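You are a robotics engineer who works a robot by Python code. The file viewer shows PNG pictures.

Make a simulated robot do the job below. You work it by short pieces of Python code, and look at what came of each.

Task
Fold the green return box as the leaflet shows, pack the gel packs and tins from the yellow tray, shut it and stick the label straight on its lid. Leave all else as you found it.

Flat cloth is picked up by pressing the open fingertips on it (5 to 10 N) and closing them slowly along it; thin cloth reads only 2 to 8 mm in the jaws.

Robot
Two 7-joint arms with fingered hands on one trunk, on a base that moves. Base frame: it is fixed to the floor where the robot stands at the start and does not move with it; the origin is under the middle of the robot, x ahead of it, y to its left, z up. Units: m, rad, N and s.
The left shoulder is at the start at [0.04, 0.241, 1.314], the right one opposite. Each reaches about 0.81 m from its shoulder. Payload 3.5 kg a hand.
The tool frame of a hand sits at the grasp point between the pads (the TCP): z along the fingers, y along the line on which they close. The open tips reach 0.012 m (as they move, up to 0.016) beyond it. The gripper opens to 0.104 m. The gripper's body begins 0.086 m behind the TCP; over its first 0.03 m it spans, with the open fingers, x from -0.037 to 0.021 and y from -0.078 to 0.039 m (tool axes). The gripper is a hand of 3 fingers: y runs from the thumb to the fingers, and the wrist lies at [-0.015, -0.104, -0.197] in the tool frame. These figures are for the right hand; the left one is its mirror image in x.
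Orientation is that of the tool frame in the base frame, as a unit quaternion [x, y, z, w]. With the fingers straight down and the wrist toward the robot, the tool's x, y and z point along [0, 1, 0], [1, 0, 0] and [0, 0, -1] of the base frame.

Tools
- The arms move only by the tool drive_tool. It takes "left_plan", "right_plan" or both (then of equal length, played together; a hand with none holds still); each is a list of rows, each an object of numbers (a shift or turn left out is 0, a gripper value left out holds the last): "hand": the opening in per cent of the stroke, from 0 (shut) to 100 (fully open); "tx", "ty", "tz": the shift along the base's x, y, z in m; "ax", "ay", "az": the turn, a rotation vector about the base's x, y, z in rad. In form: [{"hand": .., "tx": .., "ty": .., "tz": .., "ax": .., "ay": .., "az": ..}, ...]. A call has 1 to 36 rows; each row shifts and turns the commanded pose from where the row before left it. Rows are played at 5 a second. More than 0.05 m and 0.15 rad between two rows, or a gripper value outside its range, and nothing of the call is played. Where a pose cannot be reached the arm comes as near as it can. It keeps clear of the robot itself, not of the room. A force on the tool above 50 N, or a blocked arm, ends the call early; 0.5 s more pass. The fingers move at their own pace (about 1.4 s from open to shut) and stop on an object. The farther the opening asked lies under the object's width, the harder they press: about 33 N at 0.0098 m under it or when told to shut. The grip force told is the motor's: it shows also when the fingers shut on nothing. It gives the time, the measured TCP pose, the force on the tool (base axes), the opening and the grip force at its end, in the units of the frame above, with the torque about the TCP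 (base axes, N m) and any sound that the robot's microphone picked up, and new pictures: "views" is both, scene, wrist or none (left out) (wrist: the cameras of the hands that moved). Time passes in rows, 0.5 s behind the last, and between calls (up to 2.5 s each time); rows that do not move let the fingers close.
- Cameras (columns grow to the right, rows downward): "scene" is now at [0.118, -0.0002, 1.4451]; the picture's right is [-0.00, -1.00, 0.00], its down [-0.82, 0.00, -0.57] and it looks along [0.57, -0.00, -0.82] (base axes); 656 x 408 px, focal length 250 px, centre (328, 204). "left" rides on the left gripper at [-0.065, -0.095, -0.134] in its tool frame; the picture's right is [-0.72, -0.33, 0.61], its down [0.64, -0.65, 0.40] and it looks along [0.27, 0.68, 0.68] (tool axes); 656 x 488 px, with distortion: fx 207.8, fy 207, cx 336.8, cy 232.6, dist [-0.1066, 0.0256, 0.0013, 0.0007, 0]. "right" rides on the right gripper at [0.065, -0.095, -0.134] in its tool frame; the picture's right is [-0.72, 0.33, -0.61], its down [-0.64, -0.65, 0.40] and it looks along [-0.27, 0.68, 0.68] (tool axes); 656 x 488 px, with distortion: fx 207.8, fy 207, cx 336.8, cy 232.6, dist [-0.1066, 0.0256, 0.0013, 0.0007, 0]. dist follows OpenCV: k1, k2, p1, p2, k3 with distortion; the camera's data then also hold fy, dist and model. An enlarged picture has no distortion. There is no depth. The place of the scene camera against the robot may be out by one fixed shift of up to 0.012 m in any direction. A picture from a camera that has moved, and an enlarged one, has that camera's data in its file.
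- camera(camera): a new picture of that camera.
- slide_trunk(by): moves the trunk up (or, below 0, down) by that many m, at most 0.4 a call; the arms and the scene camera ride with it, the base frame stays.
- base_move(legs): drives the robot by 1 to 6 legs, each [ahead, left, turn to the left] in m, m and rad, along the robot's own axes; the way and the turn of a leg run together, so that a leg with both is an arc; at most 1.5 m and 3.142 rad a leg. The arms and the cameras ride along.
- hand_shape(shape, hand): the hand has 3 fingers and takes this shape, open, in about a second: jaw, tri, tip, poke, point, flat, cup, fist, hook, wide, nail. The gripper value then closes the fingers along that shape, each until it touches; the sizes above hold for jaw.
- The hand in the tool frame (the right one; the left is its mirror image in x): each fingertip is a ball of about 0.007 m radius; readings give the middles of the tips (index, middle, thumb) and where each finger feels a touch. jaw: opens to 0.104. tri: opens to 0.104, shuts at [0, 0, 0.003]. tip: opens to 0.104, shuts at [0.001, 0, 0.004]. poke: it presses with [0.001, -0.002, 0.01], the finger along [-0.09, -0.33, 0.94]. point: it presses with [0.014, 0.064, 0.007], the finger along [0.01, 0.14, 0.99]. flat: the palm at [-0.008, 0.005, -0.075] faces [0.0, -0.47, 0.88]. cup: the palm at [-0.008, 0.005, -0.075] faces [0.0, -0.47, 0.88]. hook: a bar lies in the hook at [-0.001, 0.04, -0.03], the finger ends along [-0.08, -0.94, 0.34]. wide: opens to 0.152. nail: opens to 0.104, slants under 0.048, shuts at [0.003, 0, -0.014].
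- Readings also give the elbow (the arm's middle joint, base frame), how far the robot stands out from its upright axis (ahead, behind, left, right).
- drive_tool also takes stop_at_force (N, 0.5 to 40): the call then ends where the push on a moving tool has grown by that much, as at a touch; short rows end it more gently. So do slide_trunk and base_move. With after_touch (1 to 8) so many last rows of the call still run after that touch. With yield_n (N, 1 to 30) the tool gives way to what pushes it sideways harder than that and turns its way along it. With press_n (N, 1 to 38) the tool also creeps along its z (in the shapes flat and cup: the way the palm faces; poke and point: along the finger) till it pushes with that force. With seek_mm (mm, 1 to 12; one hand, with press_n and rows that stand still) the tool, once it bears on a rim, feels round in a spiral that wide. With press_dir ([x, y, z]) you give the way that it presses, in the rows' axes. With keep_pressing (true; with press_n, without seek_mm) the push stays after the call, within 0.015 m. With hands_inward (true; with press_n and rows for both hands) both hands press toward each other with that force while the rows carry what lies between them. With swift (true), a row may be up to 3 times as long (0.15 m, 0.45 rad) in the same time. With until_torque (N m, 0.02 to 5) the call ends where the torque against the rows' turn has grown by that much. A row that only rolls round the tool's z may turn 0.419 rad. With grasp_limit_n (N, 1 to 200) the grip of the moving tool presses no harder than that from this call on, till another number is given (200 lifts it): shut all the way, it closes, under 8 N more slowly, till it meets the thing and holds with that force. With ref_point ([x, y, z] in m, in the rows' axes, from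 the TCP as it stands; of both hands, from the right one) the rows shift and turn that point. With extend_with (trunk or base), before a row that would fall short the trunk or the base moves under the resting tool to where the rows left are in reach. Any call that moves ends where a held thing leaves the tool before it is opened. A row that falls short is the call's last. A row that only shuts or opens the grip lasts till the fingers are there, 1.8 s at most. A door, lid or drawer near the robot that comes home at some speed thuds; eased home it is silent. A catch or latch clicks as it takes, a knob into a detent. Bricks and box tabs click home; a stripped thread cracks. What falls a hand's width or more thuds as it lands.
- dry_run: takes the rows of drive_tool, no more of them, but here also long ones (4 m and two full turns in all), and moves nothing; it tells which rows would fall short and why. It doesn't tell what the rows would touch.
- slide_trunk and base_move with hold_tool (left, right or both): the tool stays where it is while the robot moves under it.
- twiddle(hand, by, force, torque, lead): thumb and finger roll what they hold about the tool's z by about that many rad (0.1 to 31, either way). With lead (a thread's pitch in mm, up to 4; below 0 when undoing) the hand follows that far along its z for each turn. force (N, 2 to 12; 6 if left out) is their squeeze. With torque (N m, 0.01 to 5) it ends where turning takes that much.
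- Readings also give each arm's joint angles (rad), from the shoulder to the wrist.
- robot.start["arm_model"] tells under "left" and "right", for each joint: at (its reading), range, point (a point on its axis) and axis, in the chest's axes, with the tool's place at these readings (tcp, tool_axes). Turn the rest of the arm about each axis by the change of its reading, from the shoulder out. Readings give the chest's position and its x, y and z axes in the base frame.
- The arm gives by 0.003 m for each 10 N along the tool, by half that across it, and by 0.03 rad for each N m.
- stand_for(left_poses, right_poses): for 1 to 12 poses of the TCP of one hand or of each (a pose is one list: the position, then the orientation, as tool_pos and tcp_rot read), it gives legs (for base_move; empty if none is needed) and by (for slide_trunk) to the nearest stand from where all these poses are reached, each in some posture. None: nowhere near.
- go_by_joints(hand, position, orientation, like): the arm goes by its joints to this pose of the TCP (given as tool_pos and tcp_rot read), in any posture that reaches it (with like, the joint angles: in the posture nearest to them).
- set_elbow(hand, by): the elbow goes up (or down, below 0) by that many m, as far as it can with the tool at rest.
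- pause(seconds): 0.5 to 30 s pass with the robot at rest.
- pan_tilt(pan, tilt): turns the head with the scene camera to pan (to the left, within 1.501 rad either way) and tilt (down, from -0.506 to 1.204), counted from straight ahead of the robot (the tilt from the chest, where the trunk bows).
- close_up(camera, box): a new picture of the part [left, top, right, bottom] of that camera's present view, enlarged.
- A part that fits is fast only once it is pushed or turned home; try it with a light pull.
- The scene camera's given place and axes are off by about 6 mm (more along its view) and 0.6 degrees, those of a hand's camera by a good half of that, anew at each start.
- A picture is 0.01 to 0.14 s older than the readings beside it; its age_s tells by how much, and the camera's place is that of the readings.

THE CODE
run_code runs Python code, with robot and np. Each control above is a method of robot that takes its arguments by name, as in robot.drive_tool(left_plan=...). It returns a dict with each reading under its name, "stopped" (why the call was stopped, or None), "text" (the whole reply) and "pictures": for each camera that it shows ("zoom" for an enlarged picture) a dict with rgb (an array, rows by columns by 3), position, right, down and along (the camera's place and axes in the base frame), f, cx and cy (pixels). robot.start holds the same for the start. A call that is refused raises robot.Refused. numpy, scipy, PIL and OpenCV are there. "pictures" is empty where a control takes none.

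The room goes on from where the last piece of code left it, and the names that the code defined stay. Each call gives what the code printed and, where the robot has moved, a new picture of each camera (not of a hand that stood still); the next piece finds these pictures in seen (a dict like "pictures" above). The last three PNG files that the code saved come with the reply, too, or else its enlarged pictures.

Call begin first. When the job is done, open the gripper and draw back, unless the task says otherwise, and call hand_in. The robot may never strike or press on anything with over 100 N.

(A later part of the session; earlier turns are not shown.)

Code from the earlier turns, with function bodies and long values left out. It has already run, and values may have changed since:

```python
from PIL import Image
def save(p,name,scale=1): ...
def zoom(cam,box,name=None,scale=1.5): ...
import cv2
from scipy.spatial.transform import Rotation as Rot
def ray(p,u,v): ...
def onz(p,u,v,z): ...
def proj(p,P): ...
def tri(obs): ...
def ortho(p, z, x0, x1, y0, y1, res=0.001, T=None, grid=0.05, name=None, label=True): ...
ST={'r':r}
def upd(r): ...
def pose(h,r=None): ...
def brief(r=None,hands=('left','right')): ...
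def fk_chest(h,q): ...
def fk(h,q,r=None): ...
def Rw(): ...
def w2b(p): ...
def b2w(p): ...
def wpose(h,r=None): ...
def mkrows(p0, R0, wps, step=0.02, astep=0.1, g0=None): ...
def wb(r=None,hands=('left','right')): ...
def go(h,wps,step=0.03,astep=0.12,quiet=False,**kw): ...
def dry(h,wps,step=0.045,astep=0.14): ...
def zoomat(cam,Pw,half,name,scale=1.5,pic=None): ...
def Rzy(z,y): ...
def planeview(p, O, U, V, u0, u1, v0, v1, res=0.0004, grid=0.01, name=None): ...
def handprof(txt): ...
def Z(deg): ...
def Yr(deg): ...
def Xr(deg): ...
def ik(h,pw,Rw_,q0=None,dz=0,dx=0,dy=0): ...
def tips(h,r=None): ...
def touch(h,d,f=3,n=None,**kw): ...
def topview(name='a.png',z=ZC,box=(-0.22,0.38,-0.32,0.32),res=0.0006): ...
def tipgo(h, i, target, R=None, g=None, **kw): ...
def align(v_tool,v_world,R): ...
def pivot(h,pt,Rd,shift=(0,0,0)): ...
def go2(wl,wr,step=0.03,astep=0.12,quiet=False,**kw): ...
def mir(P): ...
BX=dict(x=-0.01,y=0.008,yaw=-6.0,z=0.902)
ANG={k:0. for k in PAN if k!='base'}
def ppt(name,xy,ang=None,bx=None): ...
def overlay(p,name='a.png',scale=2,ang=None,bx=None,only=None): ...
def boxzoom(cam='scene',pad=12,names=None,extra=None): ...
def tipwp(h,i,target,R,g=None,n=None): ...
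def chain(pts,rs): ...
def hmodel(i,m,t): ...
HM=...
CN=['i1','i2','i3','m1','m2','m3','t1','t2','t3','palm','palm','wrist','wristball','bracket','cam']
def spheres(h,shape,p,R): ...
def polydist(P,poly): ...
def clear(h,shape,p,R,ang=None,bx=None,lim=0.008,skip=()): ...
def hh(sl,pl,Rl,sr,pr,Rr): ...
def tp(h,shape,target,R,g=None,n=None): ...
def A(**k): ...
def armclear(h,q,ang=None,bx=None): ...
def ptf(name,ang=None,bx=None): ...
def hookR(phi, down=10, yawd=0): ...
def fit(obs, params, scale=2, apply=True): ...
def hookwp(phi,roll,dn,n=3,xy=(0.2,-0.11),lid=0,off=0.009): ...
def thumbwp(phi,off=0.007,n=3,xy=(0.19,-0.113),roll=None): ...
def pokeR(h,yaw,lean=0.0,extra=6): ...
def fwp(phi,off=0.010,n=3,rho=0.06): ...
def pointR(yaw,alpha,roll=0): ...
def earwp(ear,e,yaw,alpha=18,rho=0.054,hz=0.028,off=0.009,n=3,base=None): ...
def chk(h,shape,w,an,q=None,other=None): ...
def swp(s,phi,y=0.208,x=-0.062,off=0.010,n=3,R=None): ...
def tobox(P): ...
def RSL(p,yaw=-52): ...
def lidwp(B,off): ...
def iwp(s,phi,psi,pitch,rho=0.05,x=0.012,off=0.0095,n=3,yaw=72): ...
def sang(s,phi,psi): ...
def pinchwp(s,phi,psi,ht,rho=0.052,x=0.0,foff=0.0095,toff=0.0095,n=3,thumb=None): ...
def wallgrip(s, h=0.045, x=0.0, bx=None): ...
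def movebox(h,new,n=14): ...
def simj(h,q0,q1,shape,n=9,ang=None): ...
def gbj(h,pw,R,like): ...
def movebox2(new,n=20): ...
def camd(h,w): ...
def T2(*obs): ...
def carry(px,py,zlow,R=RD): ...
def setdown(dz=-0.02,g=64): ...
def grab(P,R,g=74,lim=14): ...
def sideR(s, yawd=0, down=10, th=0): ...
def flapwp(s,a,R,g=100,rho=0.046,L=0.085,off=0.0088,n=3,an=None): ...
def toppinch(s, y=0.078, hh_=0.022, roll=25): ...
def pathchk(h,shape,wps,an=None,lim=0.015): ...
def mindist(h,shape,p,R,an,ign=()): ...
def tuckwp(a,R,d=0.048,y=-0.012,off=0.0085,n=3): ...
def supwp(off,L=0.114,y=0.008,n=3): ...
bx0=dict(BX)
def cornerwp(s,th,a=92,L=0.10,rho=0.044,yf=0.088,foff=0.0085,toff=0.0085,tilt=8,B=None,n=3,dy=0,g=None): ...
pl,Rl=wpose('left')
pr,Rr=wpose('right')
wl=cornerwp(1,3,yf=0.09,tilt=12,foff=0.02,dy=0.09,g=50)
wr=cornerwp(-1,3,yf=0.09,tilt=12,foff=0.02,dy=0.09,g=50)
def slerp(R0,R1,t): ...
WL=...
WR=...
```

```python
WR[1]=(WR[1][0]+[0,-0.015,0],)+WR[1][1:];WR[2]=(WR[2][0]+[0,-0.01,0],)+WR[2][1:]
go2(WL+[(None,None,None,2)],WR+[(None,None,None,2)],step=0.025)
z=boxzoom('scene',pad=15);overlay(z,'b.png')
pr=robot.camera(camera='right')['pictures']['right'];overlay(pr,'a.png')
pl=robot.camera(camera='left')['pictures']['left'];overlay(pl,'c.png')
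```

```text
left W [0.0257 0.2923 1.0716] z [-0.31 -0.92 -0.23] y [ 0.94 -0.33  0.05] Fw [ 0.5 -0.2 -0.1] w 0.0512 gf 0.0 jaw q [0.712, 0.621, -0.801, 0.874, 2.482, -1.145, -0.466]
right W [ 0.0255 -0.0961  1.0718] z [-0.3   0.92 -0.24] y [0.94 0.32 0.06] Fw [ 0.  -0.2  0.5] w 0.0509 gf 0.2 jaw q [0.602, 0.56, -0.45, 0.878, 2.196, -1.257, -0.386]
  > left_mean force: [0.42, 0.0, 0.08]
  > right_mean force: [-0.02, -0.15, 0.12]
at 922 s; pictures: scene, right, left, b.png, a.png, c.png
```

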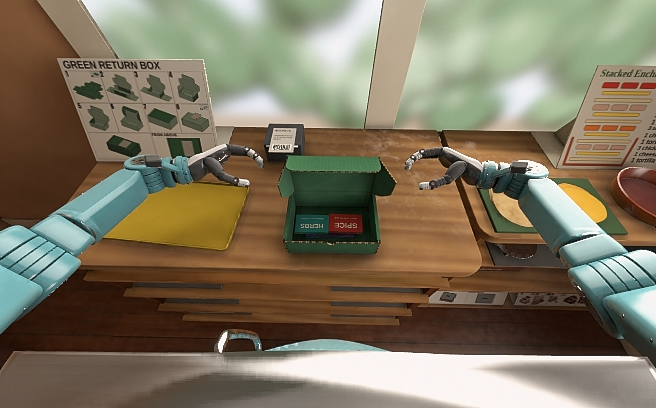

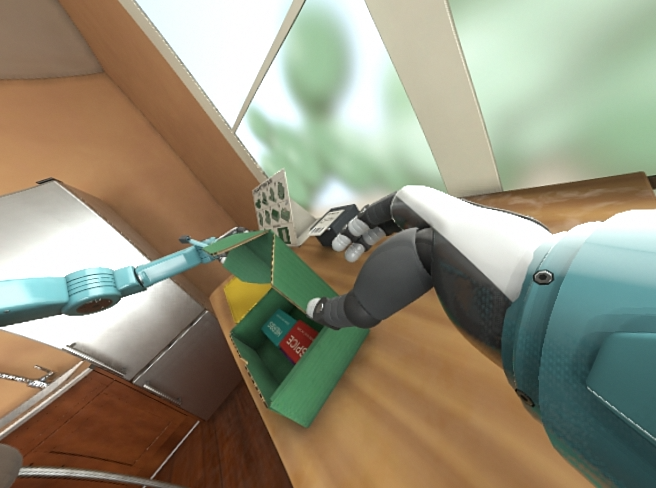

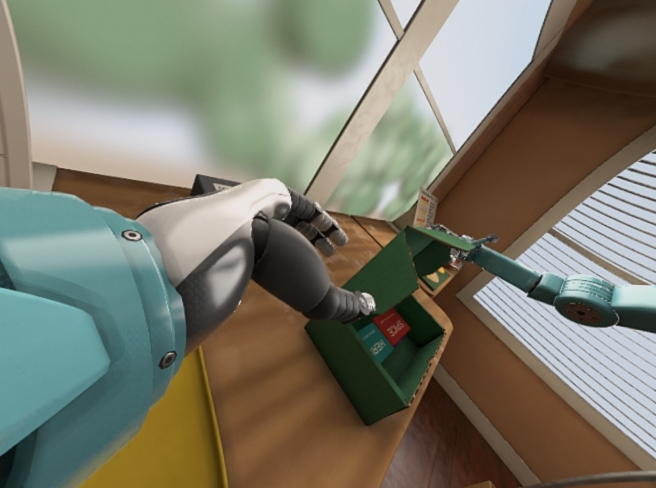

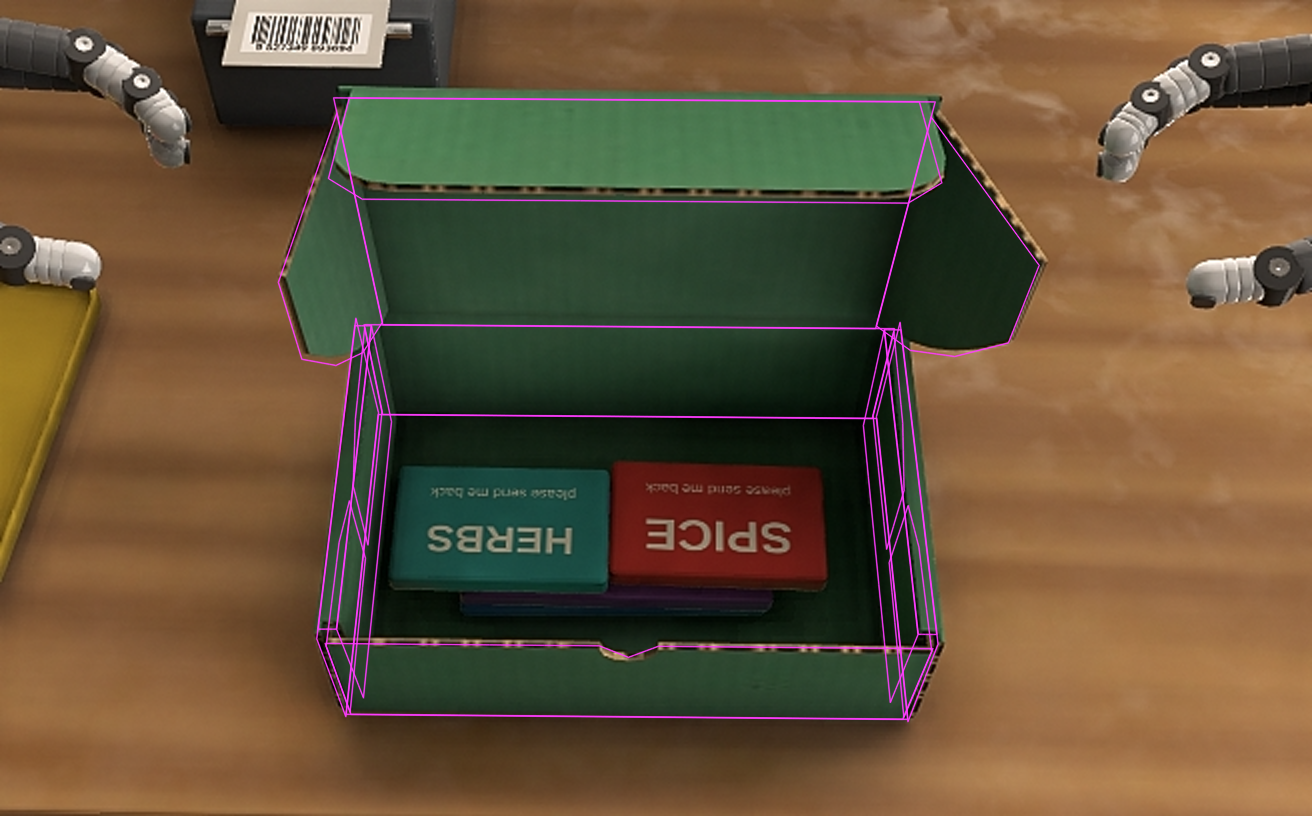

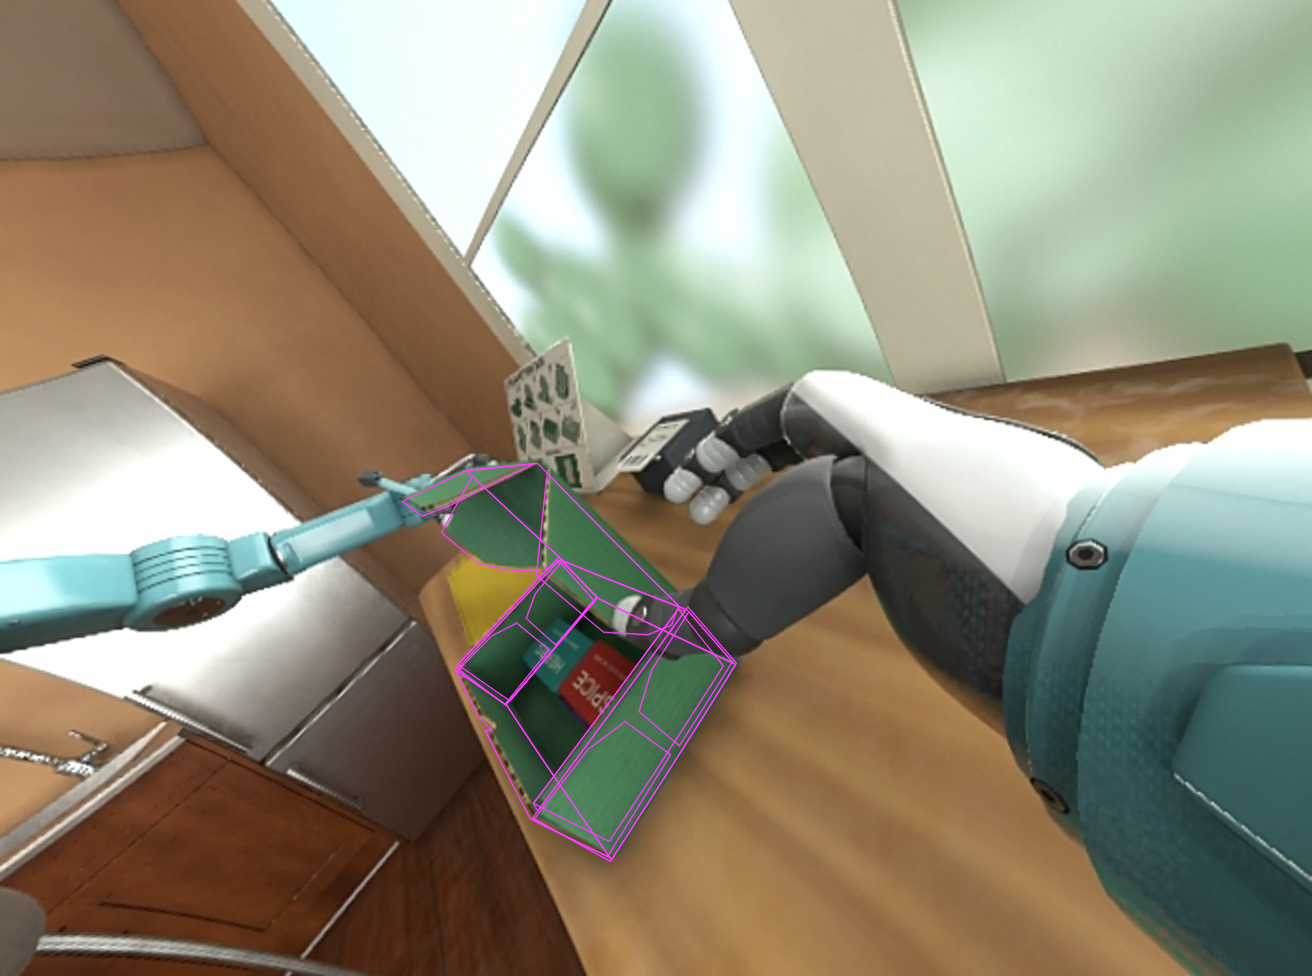

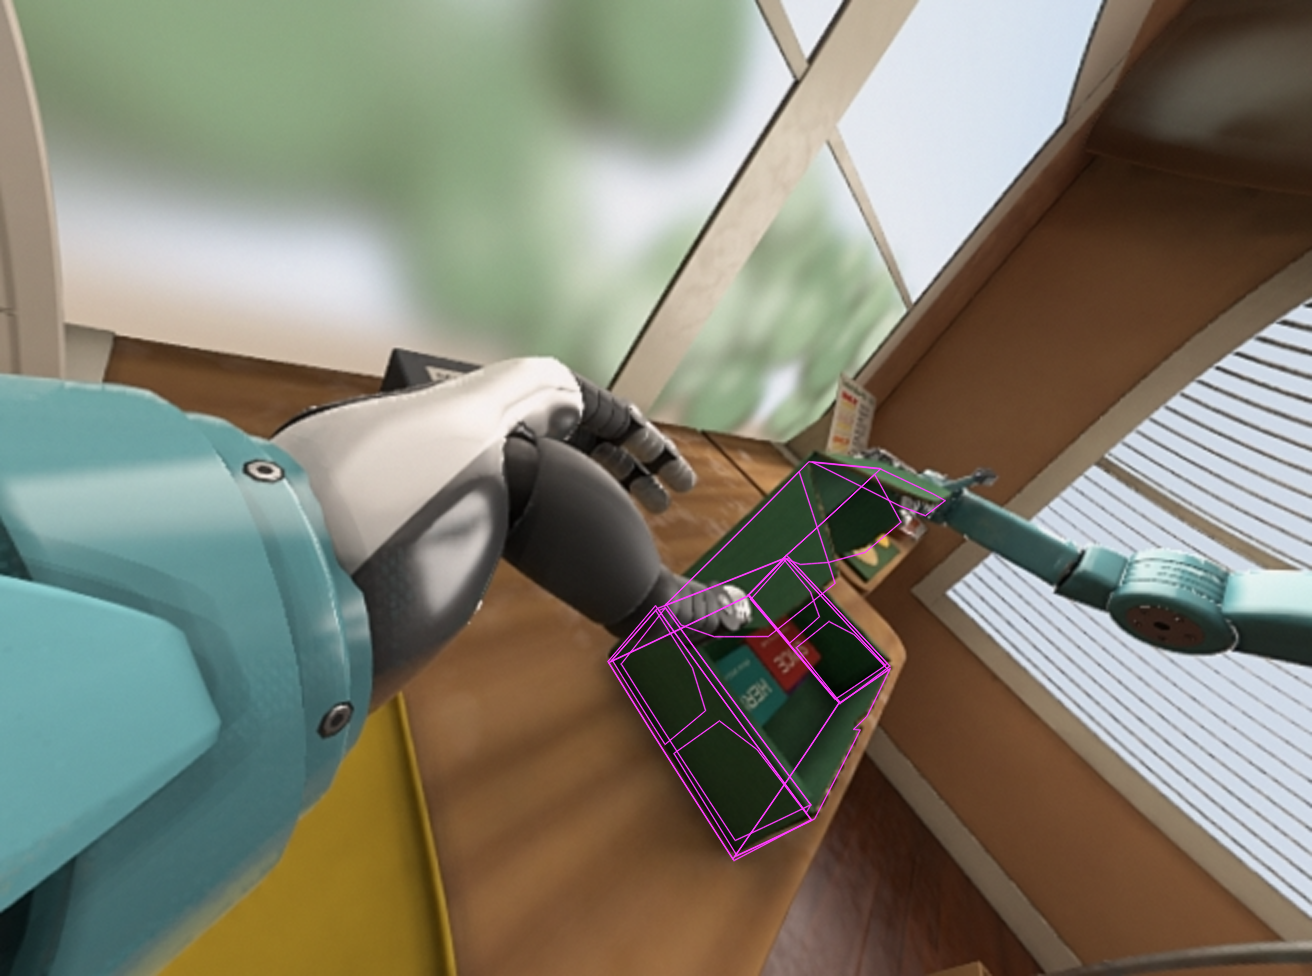

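```python
BX.update(x=-0.0295,y=0.0992);ANG.update(B=88.5,lid=4.5)
def thumbflap(s,th,a,g,off=0.0085,L=0.10,rho=0.044,n=3,B=None):
    n_='dL' if s==1 else 'dR';an=A(lid=th,**{n_:a})
    if B is not None: an['B']=B
    R=cornerwp(s,th,yf=0.09,tilt=12,foff=0.0095,B=B)[1]
    T=ppt(n_,[0.143+L,s*(0.105+rho),-off],an)
    return (T-R.apply([0,-(0.0078+0.052*g/100),0.003]),R,g,n)
SL_=[thumbflap(1,4,a,50,o) for a,o in ((66,0.03),(70,0.014),(74,0.0085),(82,0.0085),(90,0.0085))]
SR_=[thumbflap(-1,4,a,50,o) for a,o in ((53,0.025),(55,0.0085),(68,0.0085),(80,0.0085),(90,0.0085))]
for w,a in zip(SR_,(53,55,68,80,90)): print(a,clear('right',('jaw',50),w[0],w[1],A(dR=a),lim=0.012))
go2(SL_+[(None,None,None,3)],SR_+[(None,None,None,3)])
ANG.update(dL=90,dR=90)
for h in ('left','right'):
    M,t=ptf('lid');print(((tips(h)-t)@M).round(4))
z=boxzoom('scene',pad=25);overlay(z,'b.png')
save(z,'a.png',2)
```

```text
53 
55 dR/t3:-1
68 dR/t3:-1
80 lid/i3:11 dR/t3:-1
90 lid/i3:9 lid/m3:10 dR/t3:-1
left W [0.03   0.2057 1.0725] z [-0.35 -0.9  -0.24] y [ 0.93 -0.37  0.04] Fw [0.4 1.4 0. ] w 0.0514 gf 0.1 jaw q [0.728, 0.497, -0.84, 0.956, 2.381, -1.004, -0.382]
right W [ 0.0313 -0.0047  1.0701] z [-0.36  0.9  -0.24] y [0.92 0.38 0.04] Fw [-0.8 -1.8 -0.3] w 0.052 gf 0.0 jaw q [0.637, 0.45, -0.572, 0.953, 2.15, -1.115, -0.318]
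  > left_mean force: [-0.2, 1.16, -0.08]
  > left_touch: [-, -, [-0.0026, -0.0359, 0.0106]]
  > right_mean force: [0.84, -1.83, -0.09]
  > right_touch: [-, -, [0.0038, -0.0377, 0.0111]]
[[ 0.2495  0.0891 -0.0175]
 [ 0.2339  0.0924 -0.0186]
 [ 0.2449  0.1165  0.0434]]
[[ 0.2472 -0.0863 -0.0178]
 [ 0.2308 -0.0898 -0.021 ]
 [ 0.2425 -0.1143  0.0441]]
at 925 s; pictures: scene, right, left, b.png, a.png
```

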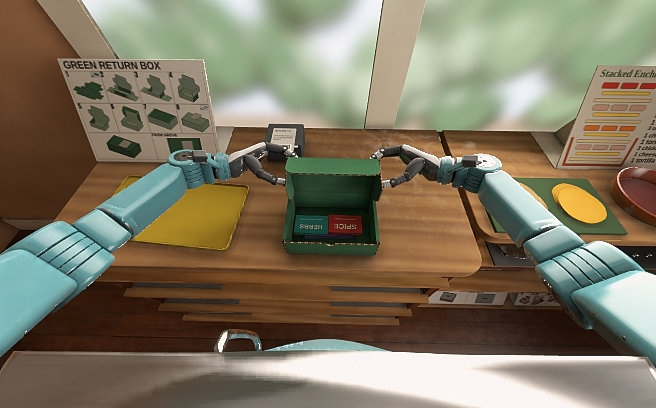

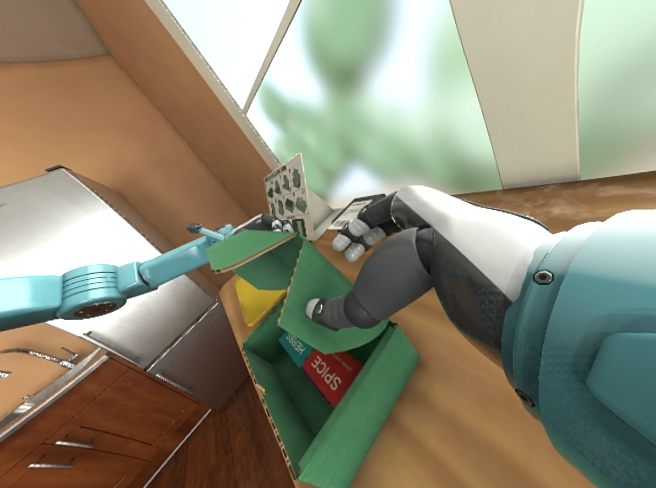

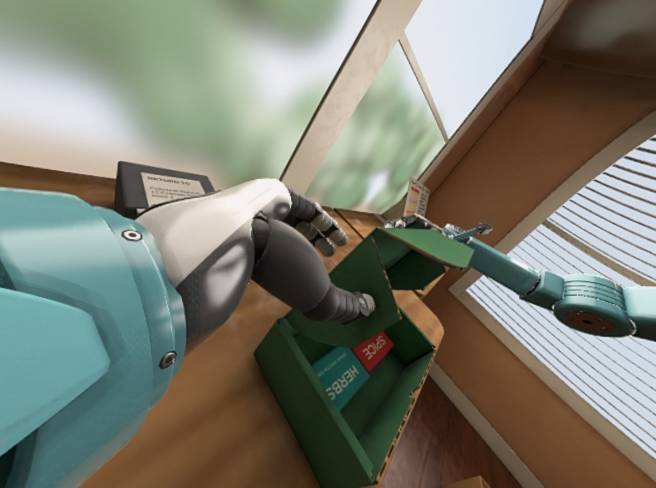

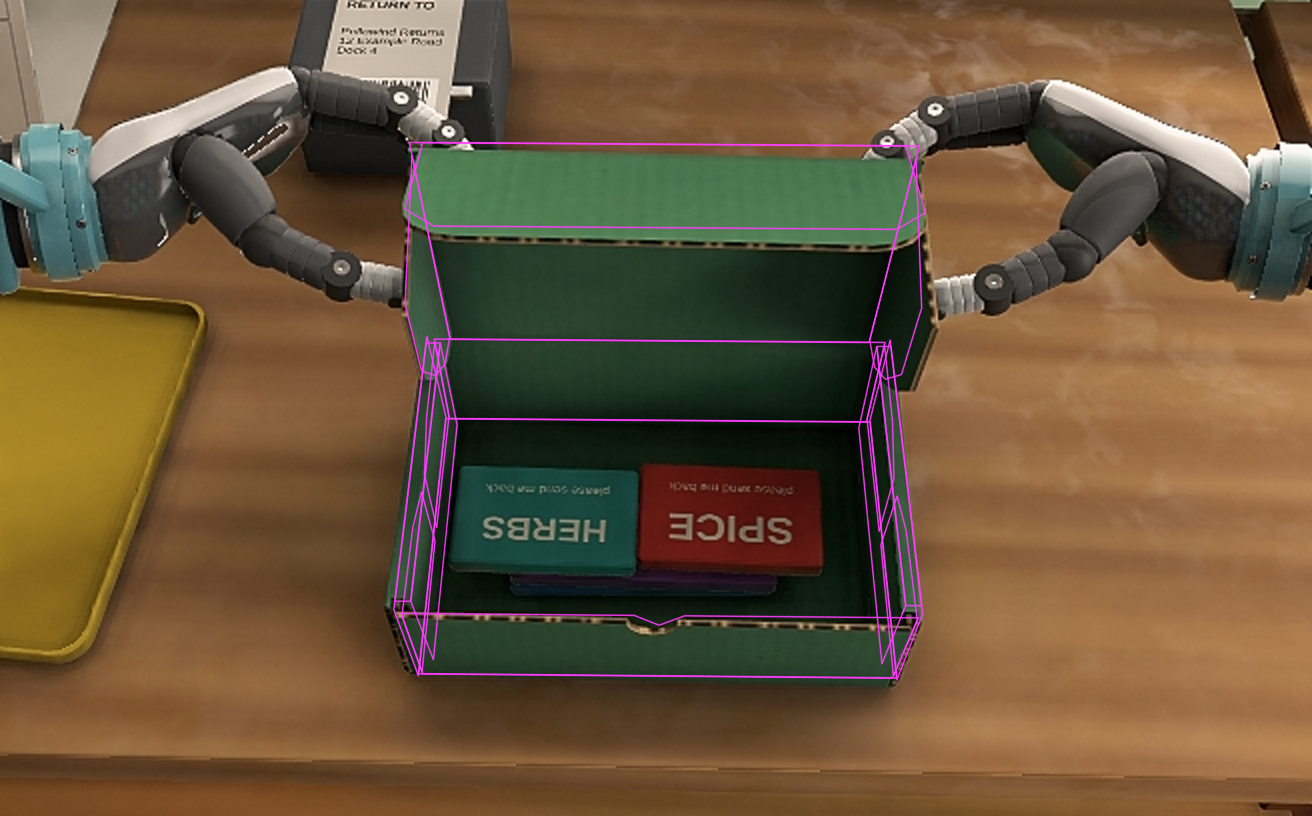

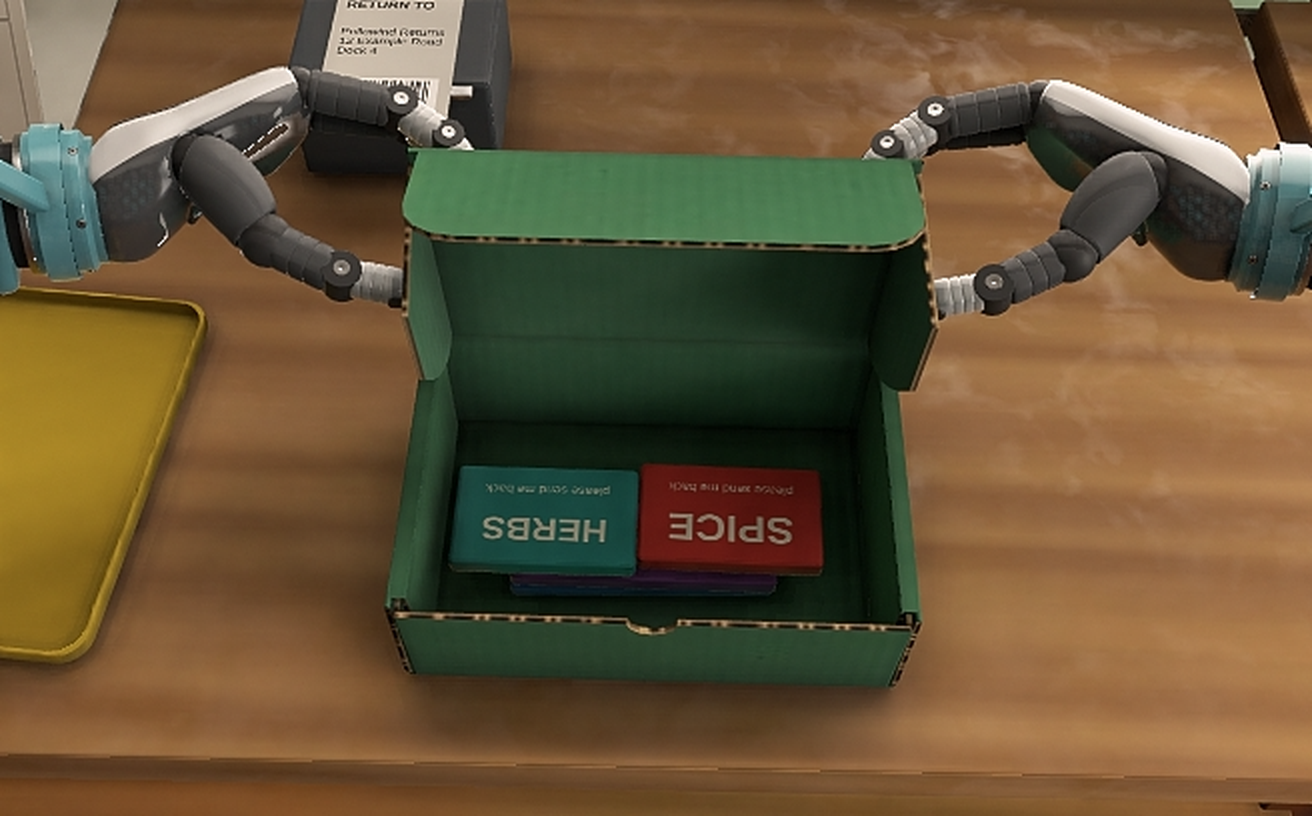

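```python
import inspect
z=boxzoom('scene')
overlay(z,'a.png')
Image.fromarray(cv2.resize(np.ascontiguousarray(z['rgb']),None,fx=2,fy=2,interpolation=cv2.INTER_CUBIC)).save('b.png')
wb()
print(tips('left'),tips('right'))
```

```text
left W [0.03   0.2057 1.0725] z [-0.35 -0.9  -0.24] y [ 0.93 -0.37  0.04] Fw [0.4 1.4 0. ] w 0.0514 gf 0.1 jaw q [0.728, 0.497, -0.84, 0.956, 2.381, -1.004, -0.382]
right W [ 0.0313 -0.0047  1.0701] z [-0.36  0.9  -0.24] y [0.92 0.38 0.04] Fw [-0.8 -1.8 -0.3] w 0.052 gf 0.0 jaw q [0.637, 0.45, -0.572, 0.953, 2.15, -1.115, -0.318]
  > left_mean force: [-0.2, 1.16, -0.08]
  > left_touch: [-, -, [-0.0026, -0.0359, 0.0106]]
  > right_mean force: [0.84, -1.83, -0.09]
  > right_touch: [-, -, [0.0038, -0.0377, 0.0111]]
[[ 0.0582  0.1883  1.0782]
 [ 0.0601  0.1916  1.0627]
 [-0.0023  0.2157  1.0705]] [[ 0.0586  0.0129  1.076 ]
 [ 0.0627  0.0094  1.0598]
 [-0.003  -0.0151  1.068 ]]
at 925 s; pictures: a.png, b.png
```

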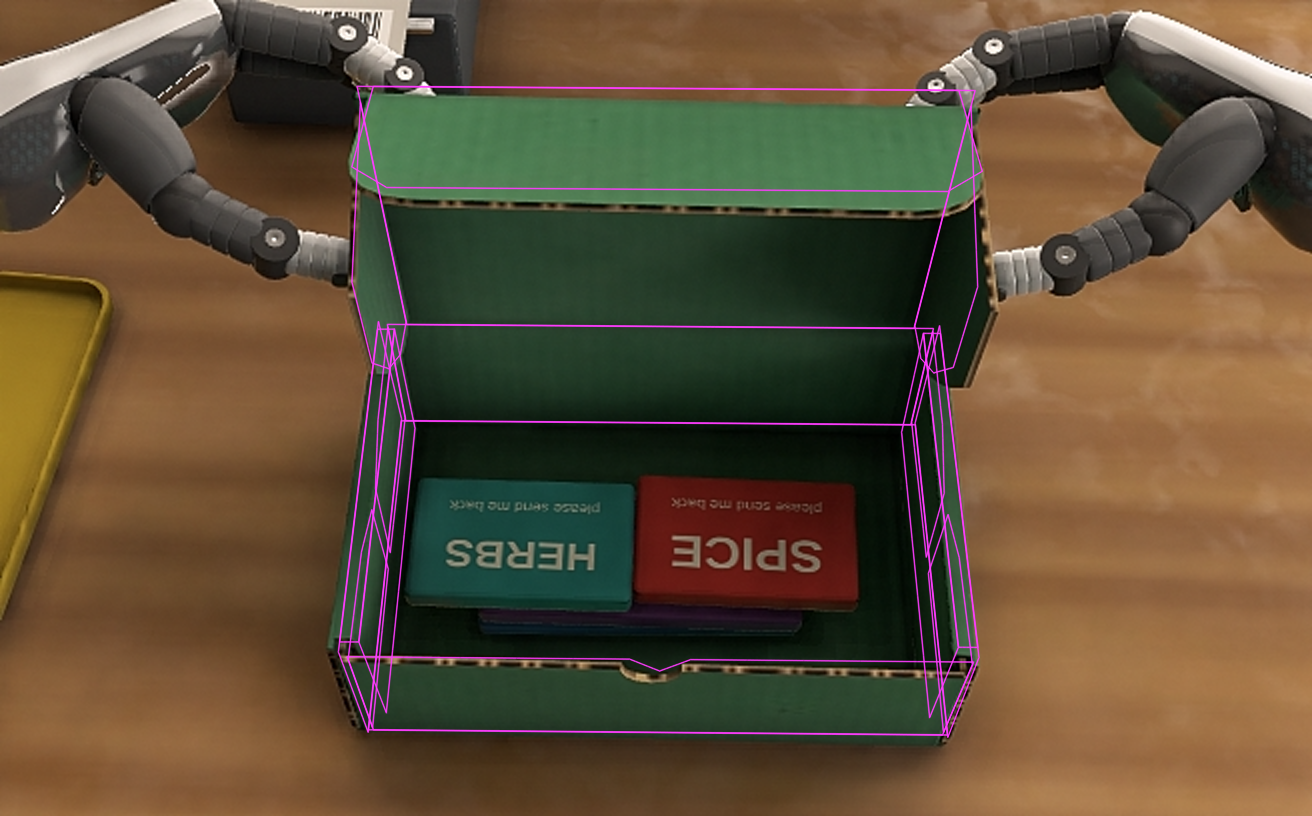

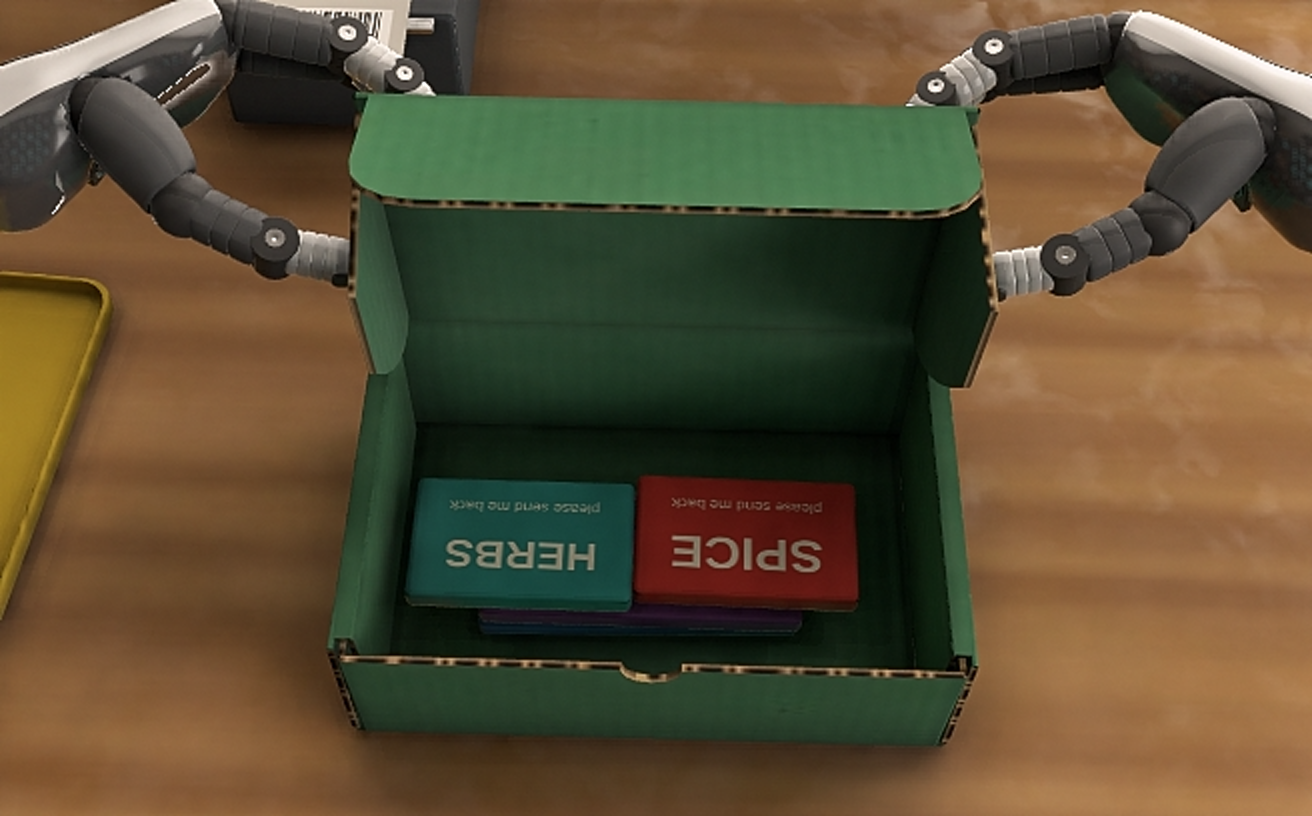

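```python
obs=[(z,'base',(-0.074,0.115),(359,730)),(z,'base',(-0.074,-0.115),(944,744)),
(z,'F',(-0.1455,0),(652,665)),
(z,'lid',(0.287,0.105),(357,95)),(z,'lid',(0.287,-0.105),(978,110)),
(z,'tuck',(0.351,0.087),(388,197)),(z,'tuck',(0.351,-0.087),(942,213)),
(z,'dL',(0.258,0.166),(351,288)),(z,'dL',(0.208,0.166),(371,374)),
(z,'dR',(0.258,-0.166),(996,312)),(z,'dR',(0.208,-0.166),(967,386))]
fit(obs,['x','y','yaw','lid','tuck','dL','dR'])
overlay(z,'a.png')
for h,s in (('left',1),('right',-1)):
    T=tips(h);M,t=ptf('lid');print(h,'lid frame',((T-t)@M).round(4))
    M,t=ptf('dL' if s==1 else 'dR');print('flap frame',((T[2]-t)@M).round(4))
```

```text
{'x': -0.0321, 'y': 0.1001, 'yaw': -1.3753, 'lid': 6.088, 'tuck': 69.4598, 'dL': 90.523, 'dR': 84.3628} res px [ 2. -1. -3.  3. -0.  0.  0. -0.  1. -0. -6.  2.  5. -0. -0.  5.  0. -5. -2. -3.  1. -1.]
left lid frame [[ 0.2489  0.0904 -0.0208]
 [ 0.2333  0.0936 -0.0214]
 [ 0.2461  0.1163  0.0407]]
flap frame [ 0.2461  0.1456 -0.0116]
right lid frame [[ 0.2463 -0.085  -0.0253]
 [ 0.2298 -0.0884 -0.0281]
 [ 0.2432 -0.1144  0.0361]]
flap frame [ 0.2432 -0.1418 -0.0059]
at 925 s; pictures: a.png
```

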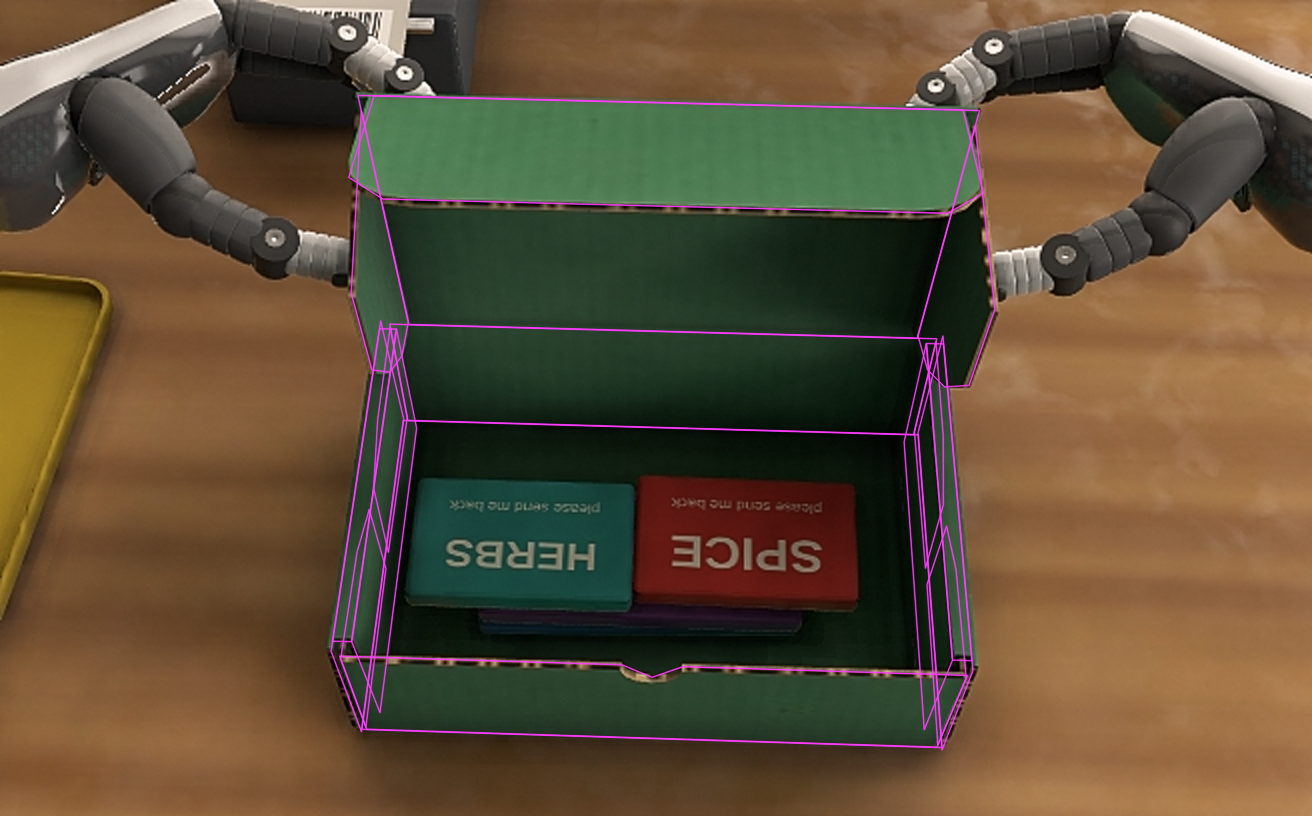

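```python
CAMDY=0.0028   # arm-consistent box y = camera-fitted y + CAMDY
BX['y']+=CAMDY
wl=[thumbflap(1,6,91.5,45.5,rho=0.042,n=4),thumbflap(1,6,93,41,rho=0.043,n=4),(None,None,None,2)]
wr=[thumbflap(-1,6,89,45.5,rho=0.040,n=4),thumbflap(-1,6,93.5,41,rho=0.043,n=4),(None,None,None,2)]
for w in wl[:2]+wr[:2]: print(w[0].round(4))
r=go2(wl,wr,stop_at_force=6)
z=boxzoom('scene')
def camov(z,name='a.png',**k):
    bx=dict(BX);bx['y']-=CAMDY
    return overlay(z,name,bx=bx,ang=A(**k))
camov(z,dL=93,dR=93)
def plain(z,name='b.png'): Image.fromarray(cv2.resize(np.ascontiguousarray(z['rgb']),None,fx=2,fy=2,interpolation=cv2.INTER_CUBIC)).save(name)
plain(z)
```

```text
[0.0264 0.2048 1.0704]
[0.023  0.2046 1.0701]
[ 0.0237 -0.0035  1.0706]
[ 0.018  -0.0009  1.0701]
left W [0.0236 0.2015 1.0691] z [-0.37 -0.89 -0.26] y [ 0.91 -0.4   0.08] Fw [-0.3  1.3 -0.7] w 0.0419 gf 0.1 jaw q [0.719, 0.487, -0.831, 0.949, 2.375, -1.03, -0.431]
right W [ 0.019  -0.001   1.0711] z [-0.33  0.91 -0.25] y [0.93 0.36 0.07] Fw [-1.1 -1.7 -0.1] w 0.0447 gf 0.0 jaw q [0.557, 0.485, -0.553, 1.093, 2.142, -1.038, -0.302]
  > left_mean force: [-0.69, 0.85, 0.61]
  > left_touch: [-, -, [-0.0018, -0.026, 0.0088]]
  > right_mean force: [0.62, -1.21, 0.11]
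  > right_touch: [-, -, [0.0036, -0.0338, 0.0113]]
at 928 s; pictures: scene, right, left, a.png, b.png
```

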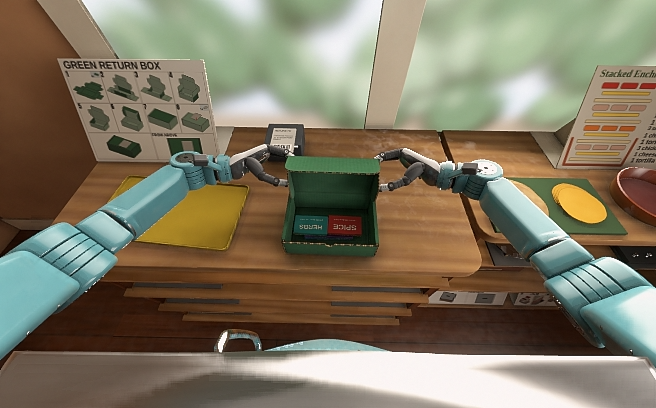

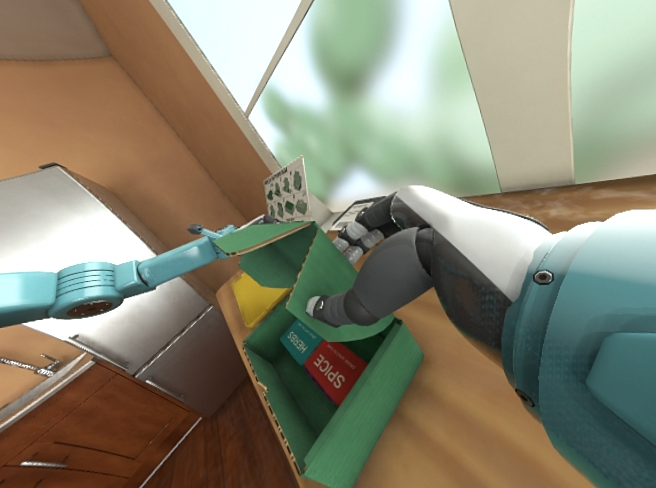

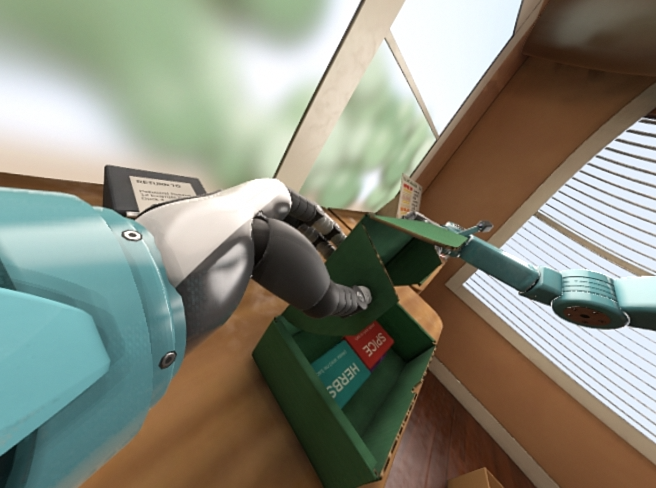

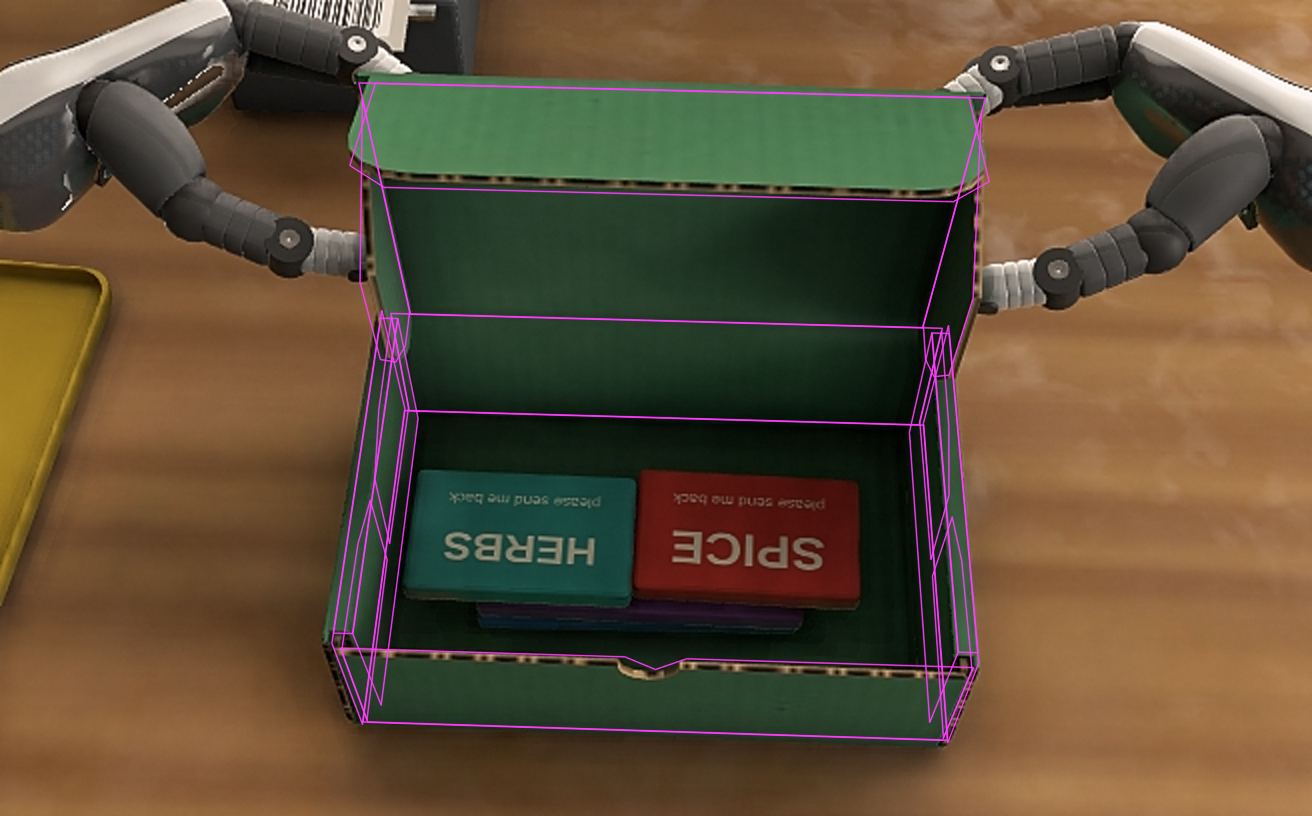

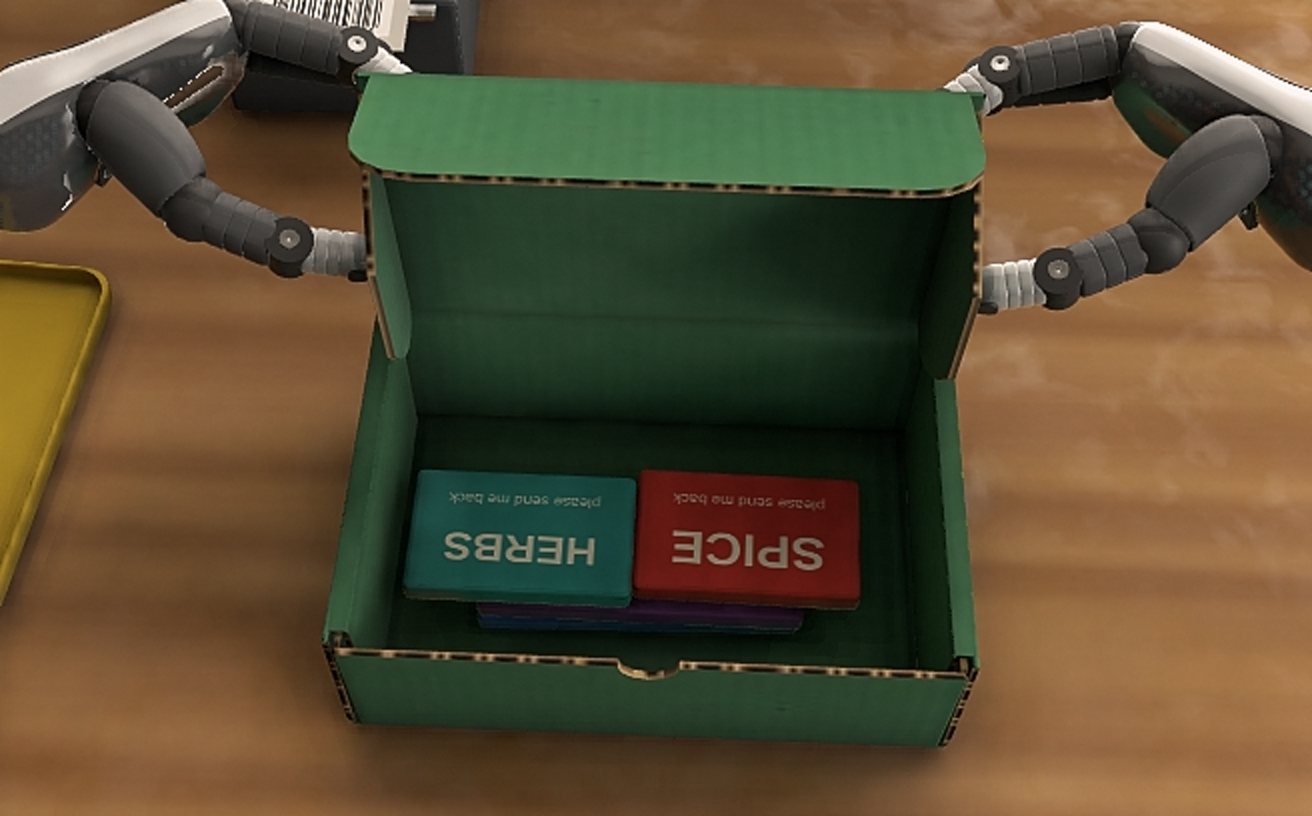

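```python
def camfit(obs,params):
    BX['y']-=CAMDY
    try: fit(obs,params)
    finally: BX['y']+=CAMDY
obs=[(z,'base',(-0.074,0.115),(355,722)),(z,'base',(-0.074,-0.115),(944,745)),
(z,'F',(-0.1455,0),(649,663)),
(z,'lid',(0.287,0.105),(355,73)),(z,'lid',(0.287,-0.105),(986,93)),
(z,'tuck',(0.351,0.087),(386,174)),(z,'tuck',(0.351,-0.087),(948,193)),
(z,'dL',(0.258,0.166),(372,276)),(z,'dL',(0.208,0.166),(393,358)),
(z,'dR',(0.258,-0.166),(977,302)),(z,'dR',(0.208,-0.166),(951,378))]
camfit(obs,['x','y','yaw','lid','tuck','dL','dR'])
camov(z)
def rep():
  for h,s in (('left',1),('right',-1)):
    T=tips(h);M,t=ptf('lid');print(h,'lid frame',((T-t)@M).round(4).tolist())
    M,t=ptf('dL' if s==1 else 'dR');print('flap frame',((T[2]-t)@M).round(4))
rep()
print(ST['r']['left_fingertips'],ST['r']['right_fingertips'])
```

```text
{'x': -0.0338, 'y': 0.1012, 'yaw': -2.0206, 'lid': 4.9689, 'tuck': 68.3302, 'dL': 97.9801, 'dR': 91.2449} res px [ 2.  0. -1.  2.  1. -1.  3.  4. -2.  4. -6.  0.  3.  1.  1. -1. -1. -3. -1. -5.  1. -1.]
left lid frame [[0.2477, 0.084, -0.0091], [0.2303, 0.0871, -0.0101], [0.2407, 0.1076, 0.0427]]
flap frame [ 0.2407  0.1469 -0.0085]
right lid frame [[0.2496, -0.0871, -0.0114], [0.2327, -0.0914, -0.0126], [0.2431, -0.1132, 0.0454]]
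flap frame [ 0.2431 -0.1502 -0.0092]
[[-0.006, 0.029, 0.0039], [0.0117, 0.0284, 0.0048], [0.0005, -0.028, 0.0025]] [[0.0061, 0.029, 0.0038], [-0.0113, 0.0282, 0.0033], [0.0002, -0.0336, 0.0032]]
at 928 s; pictures: a.png
```

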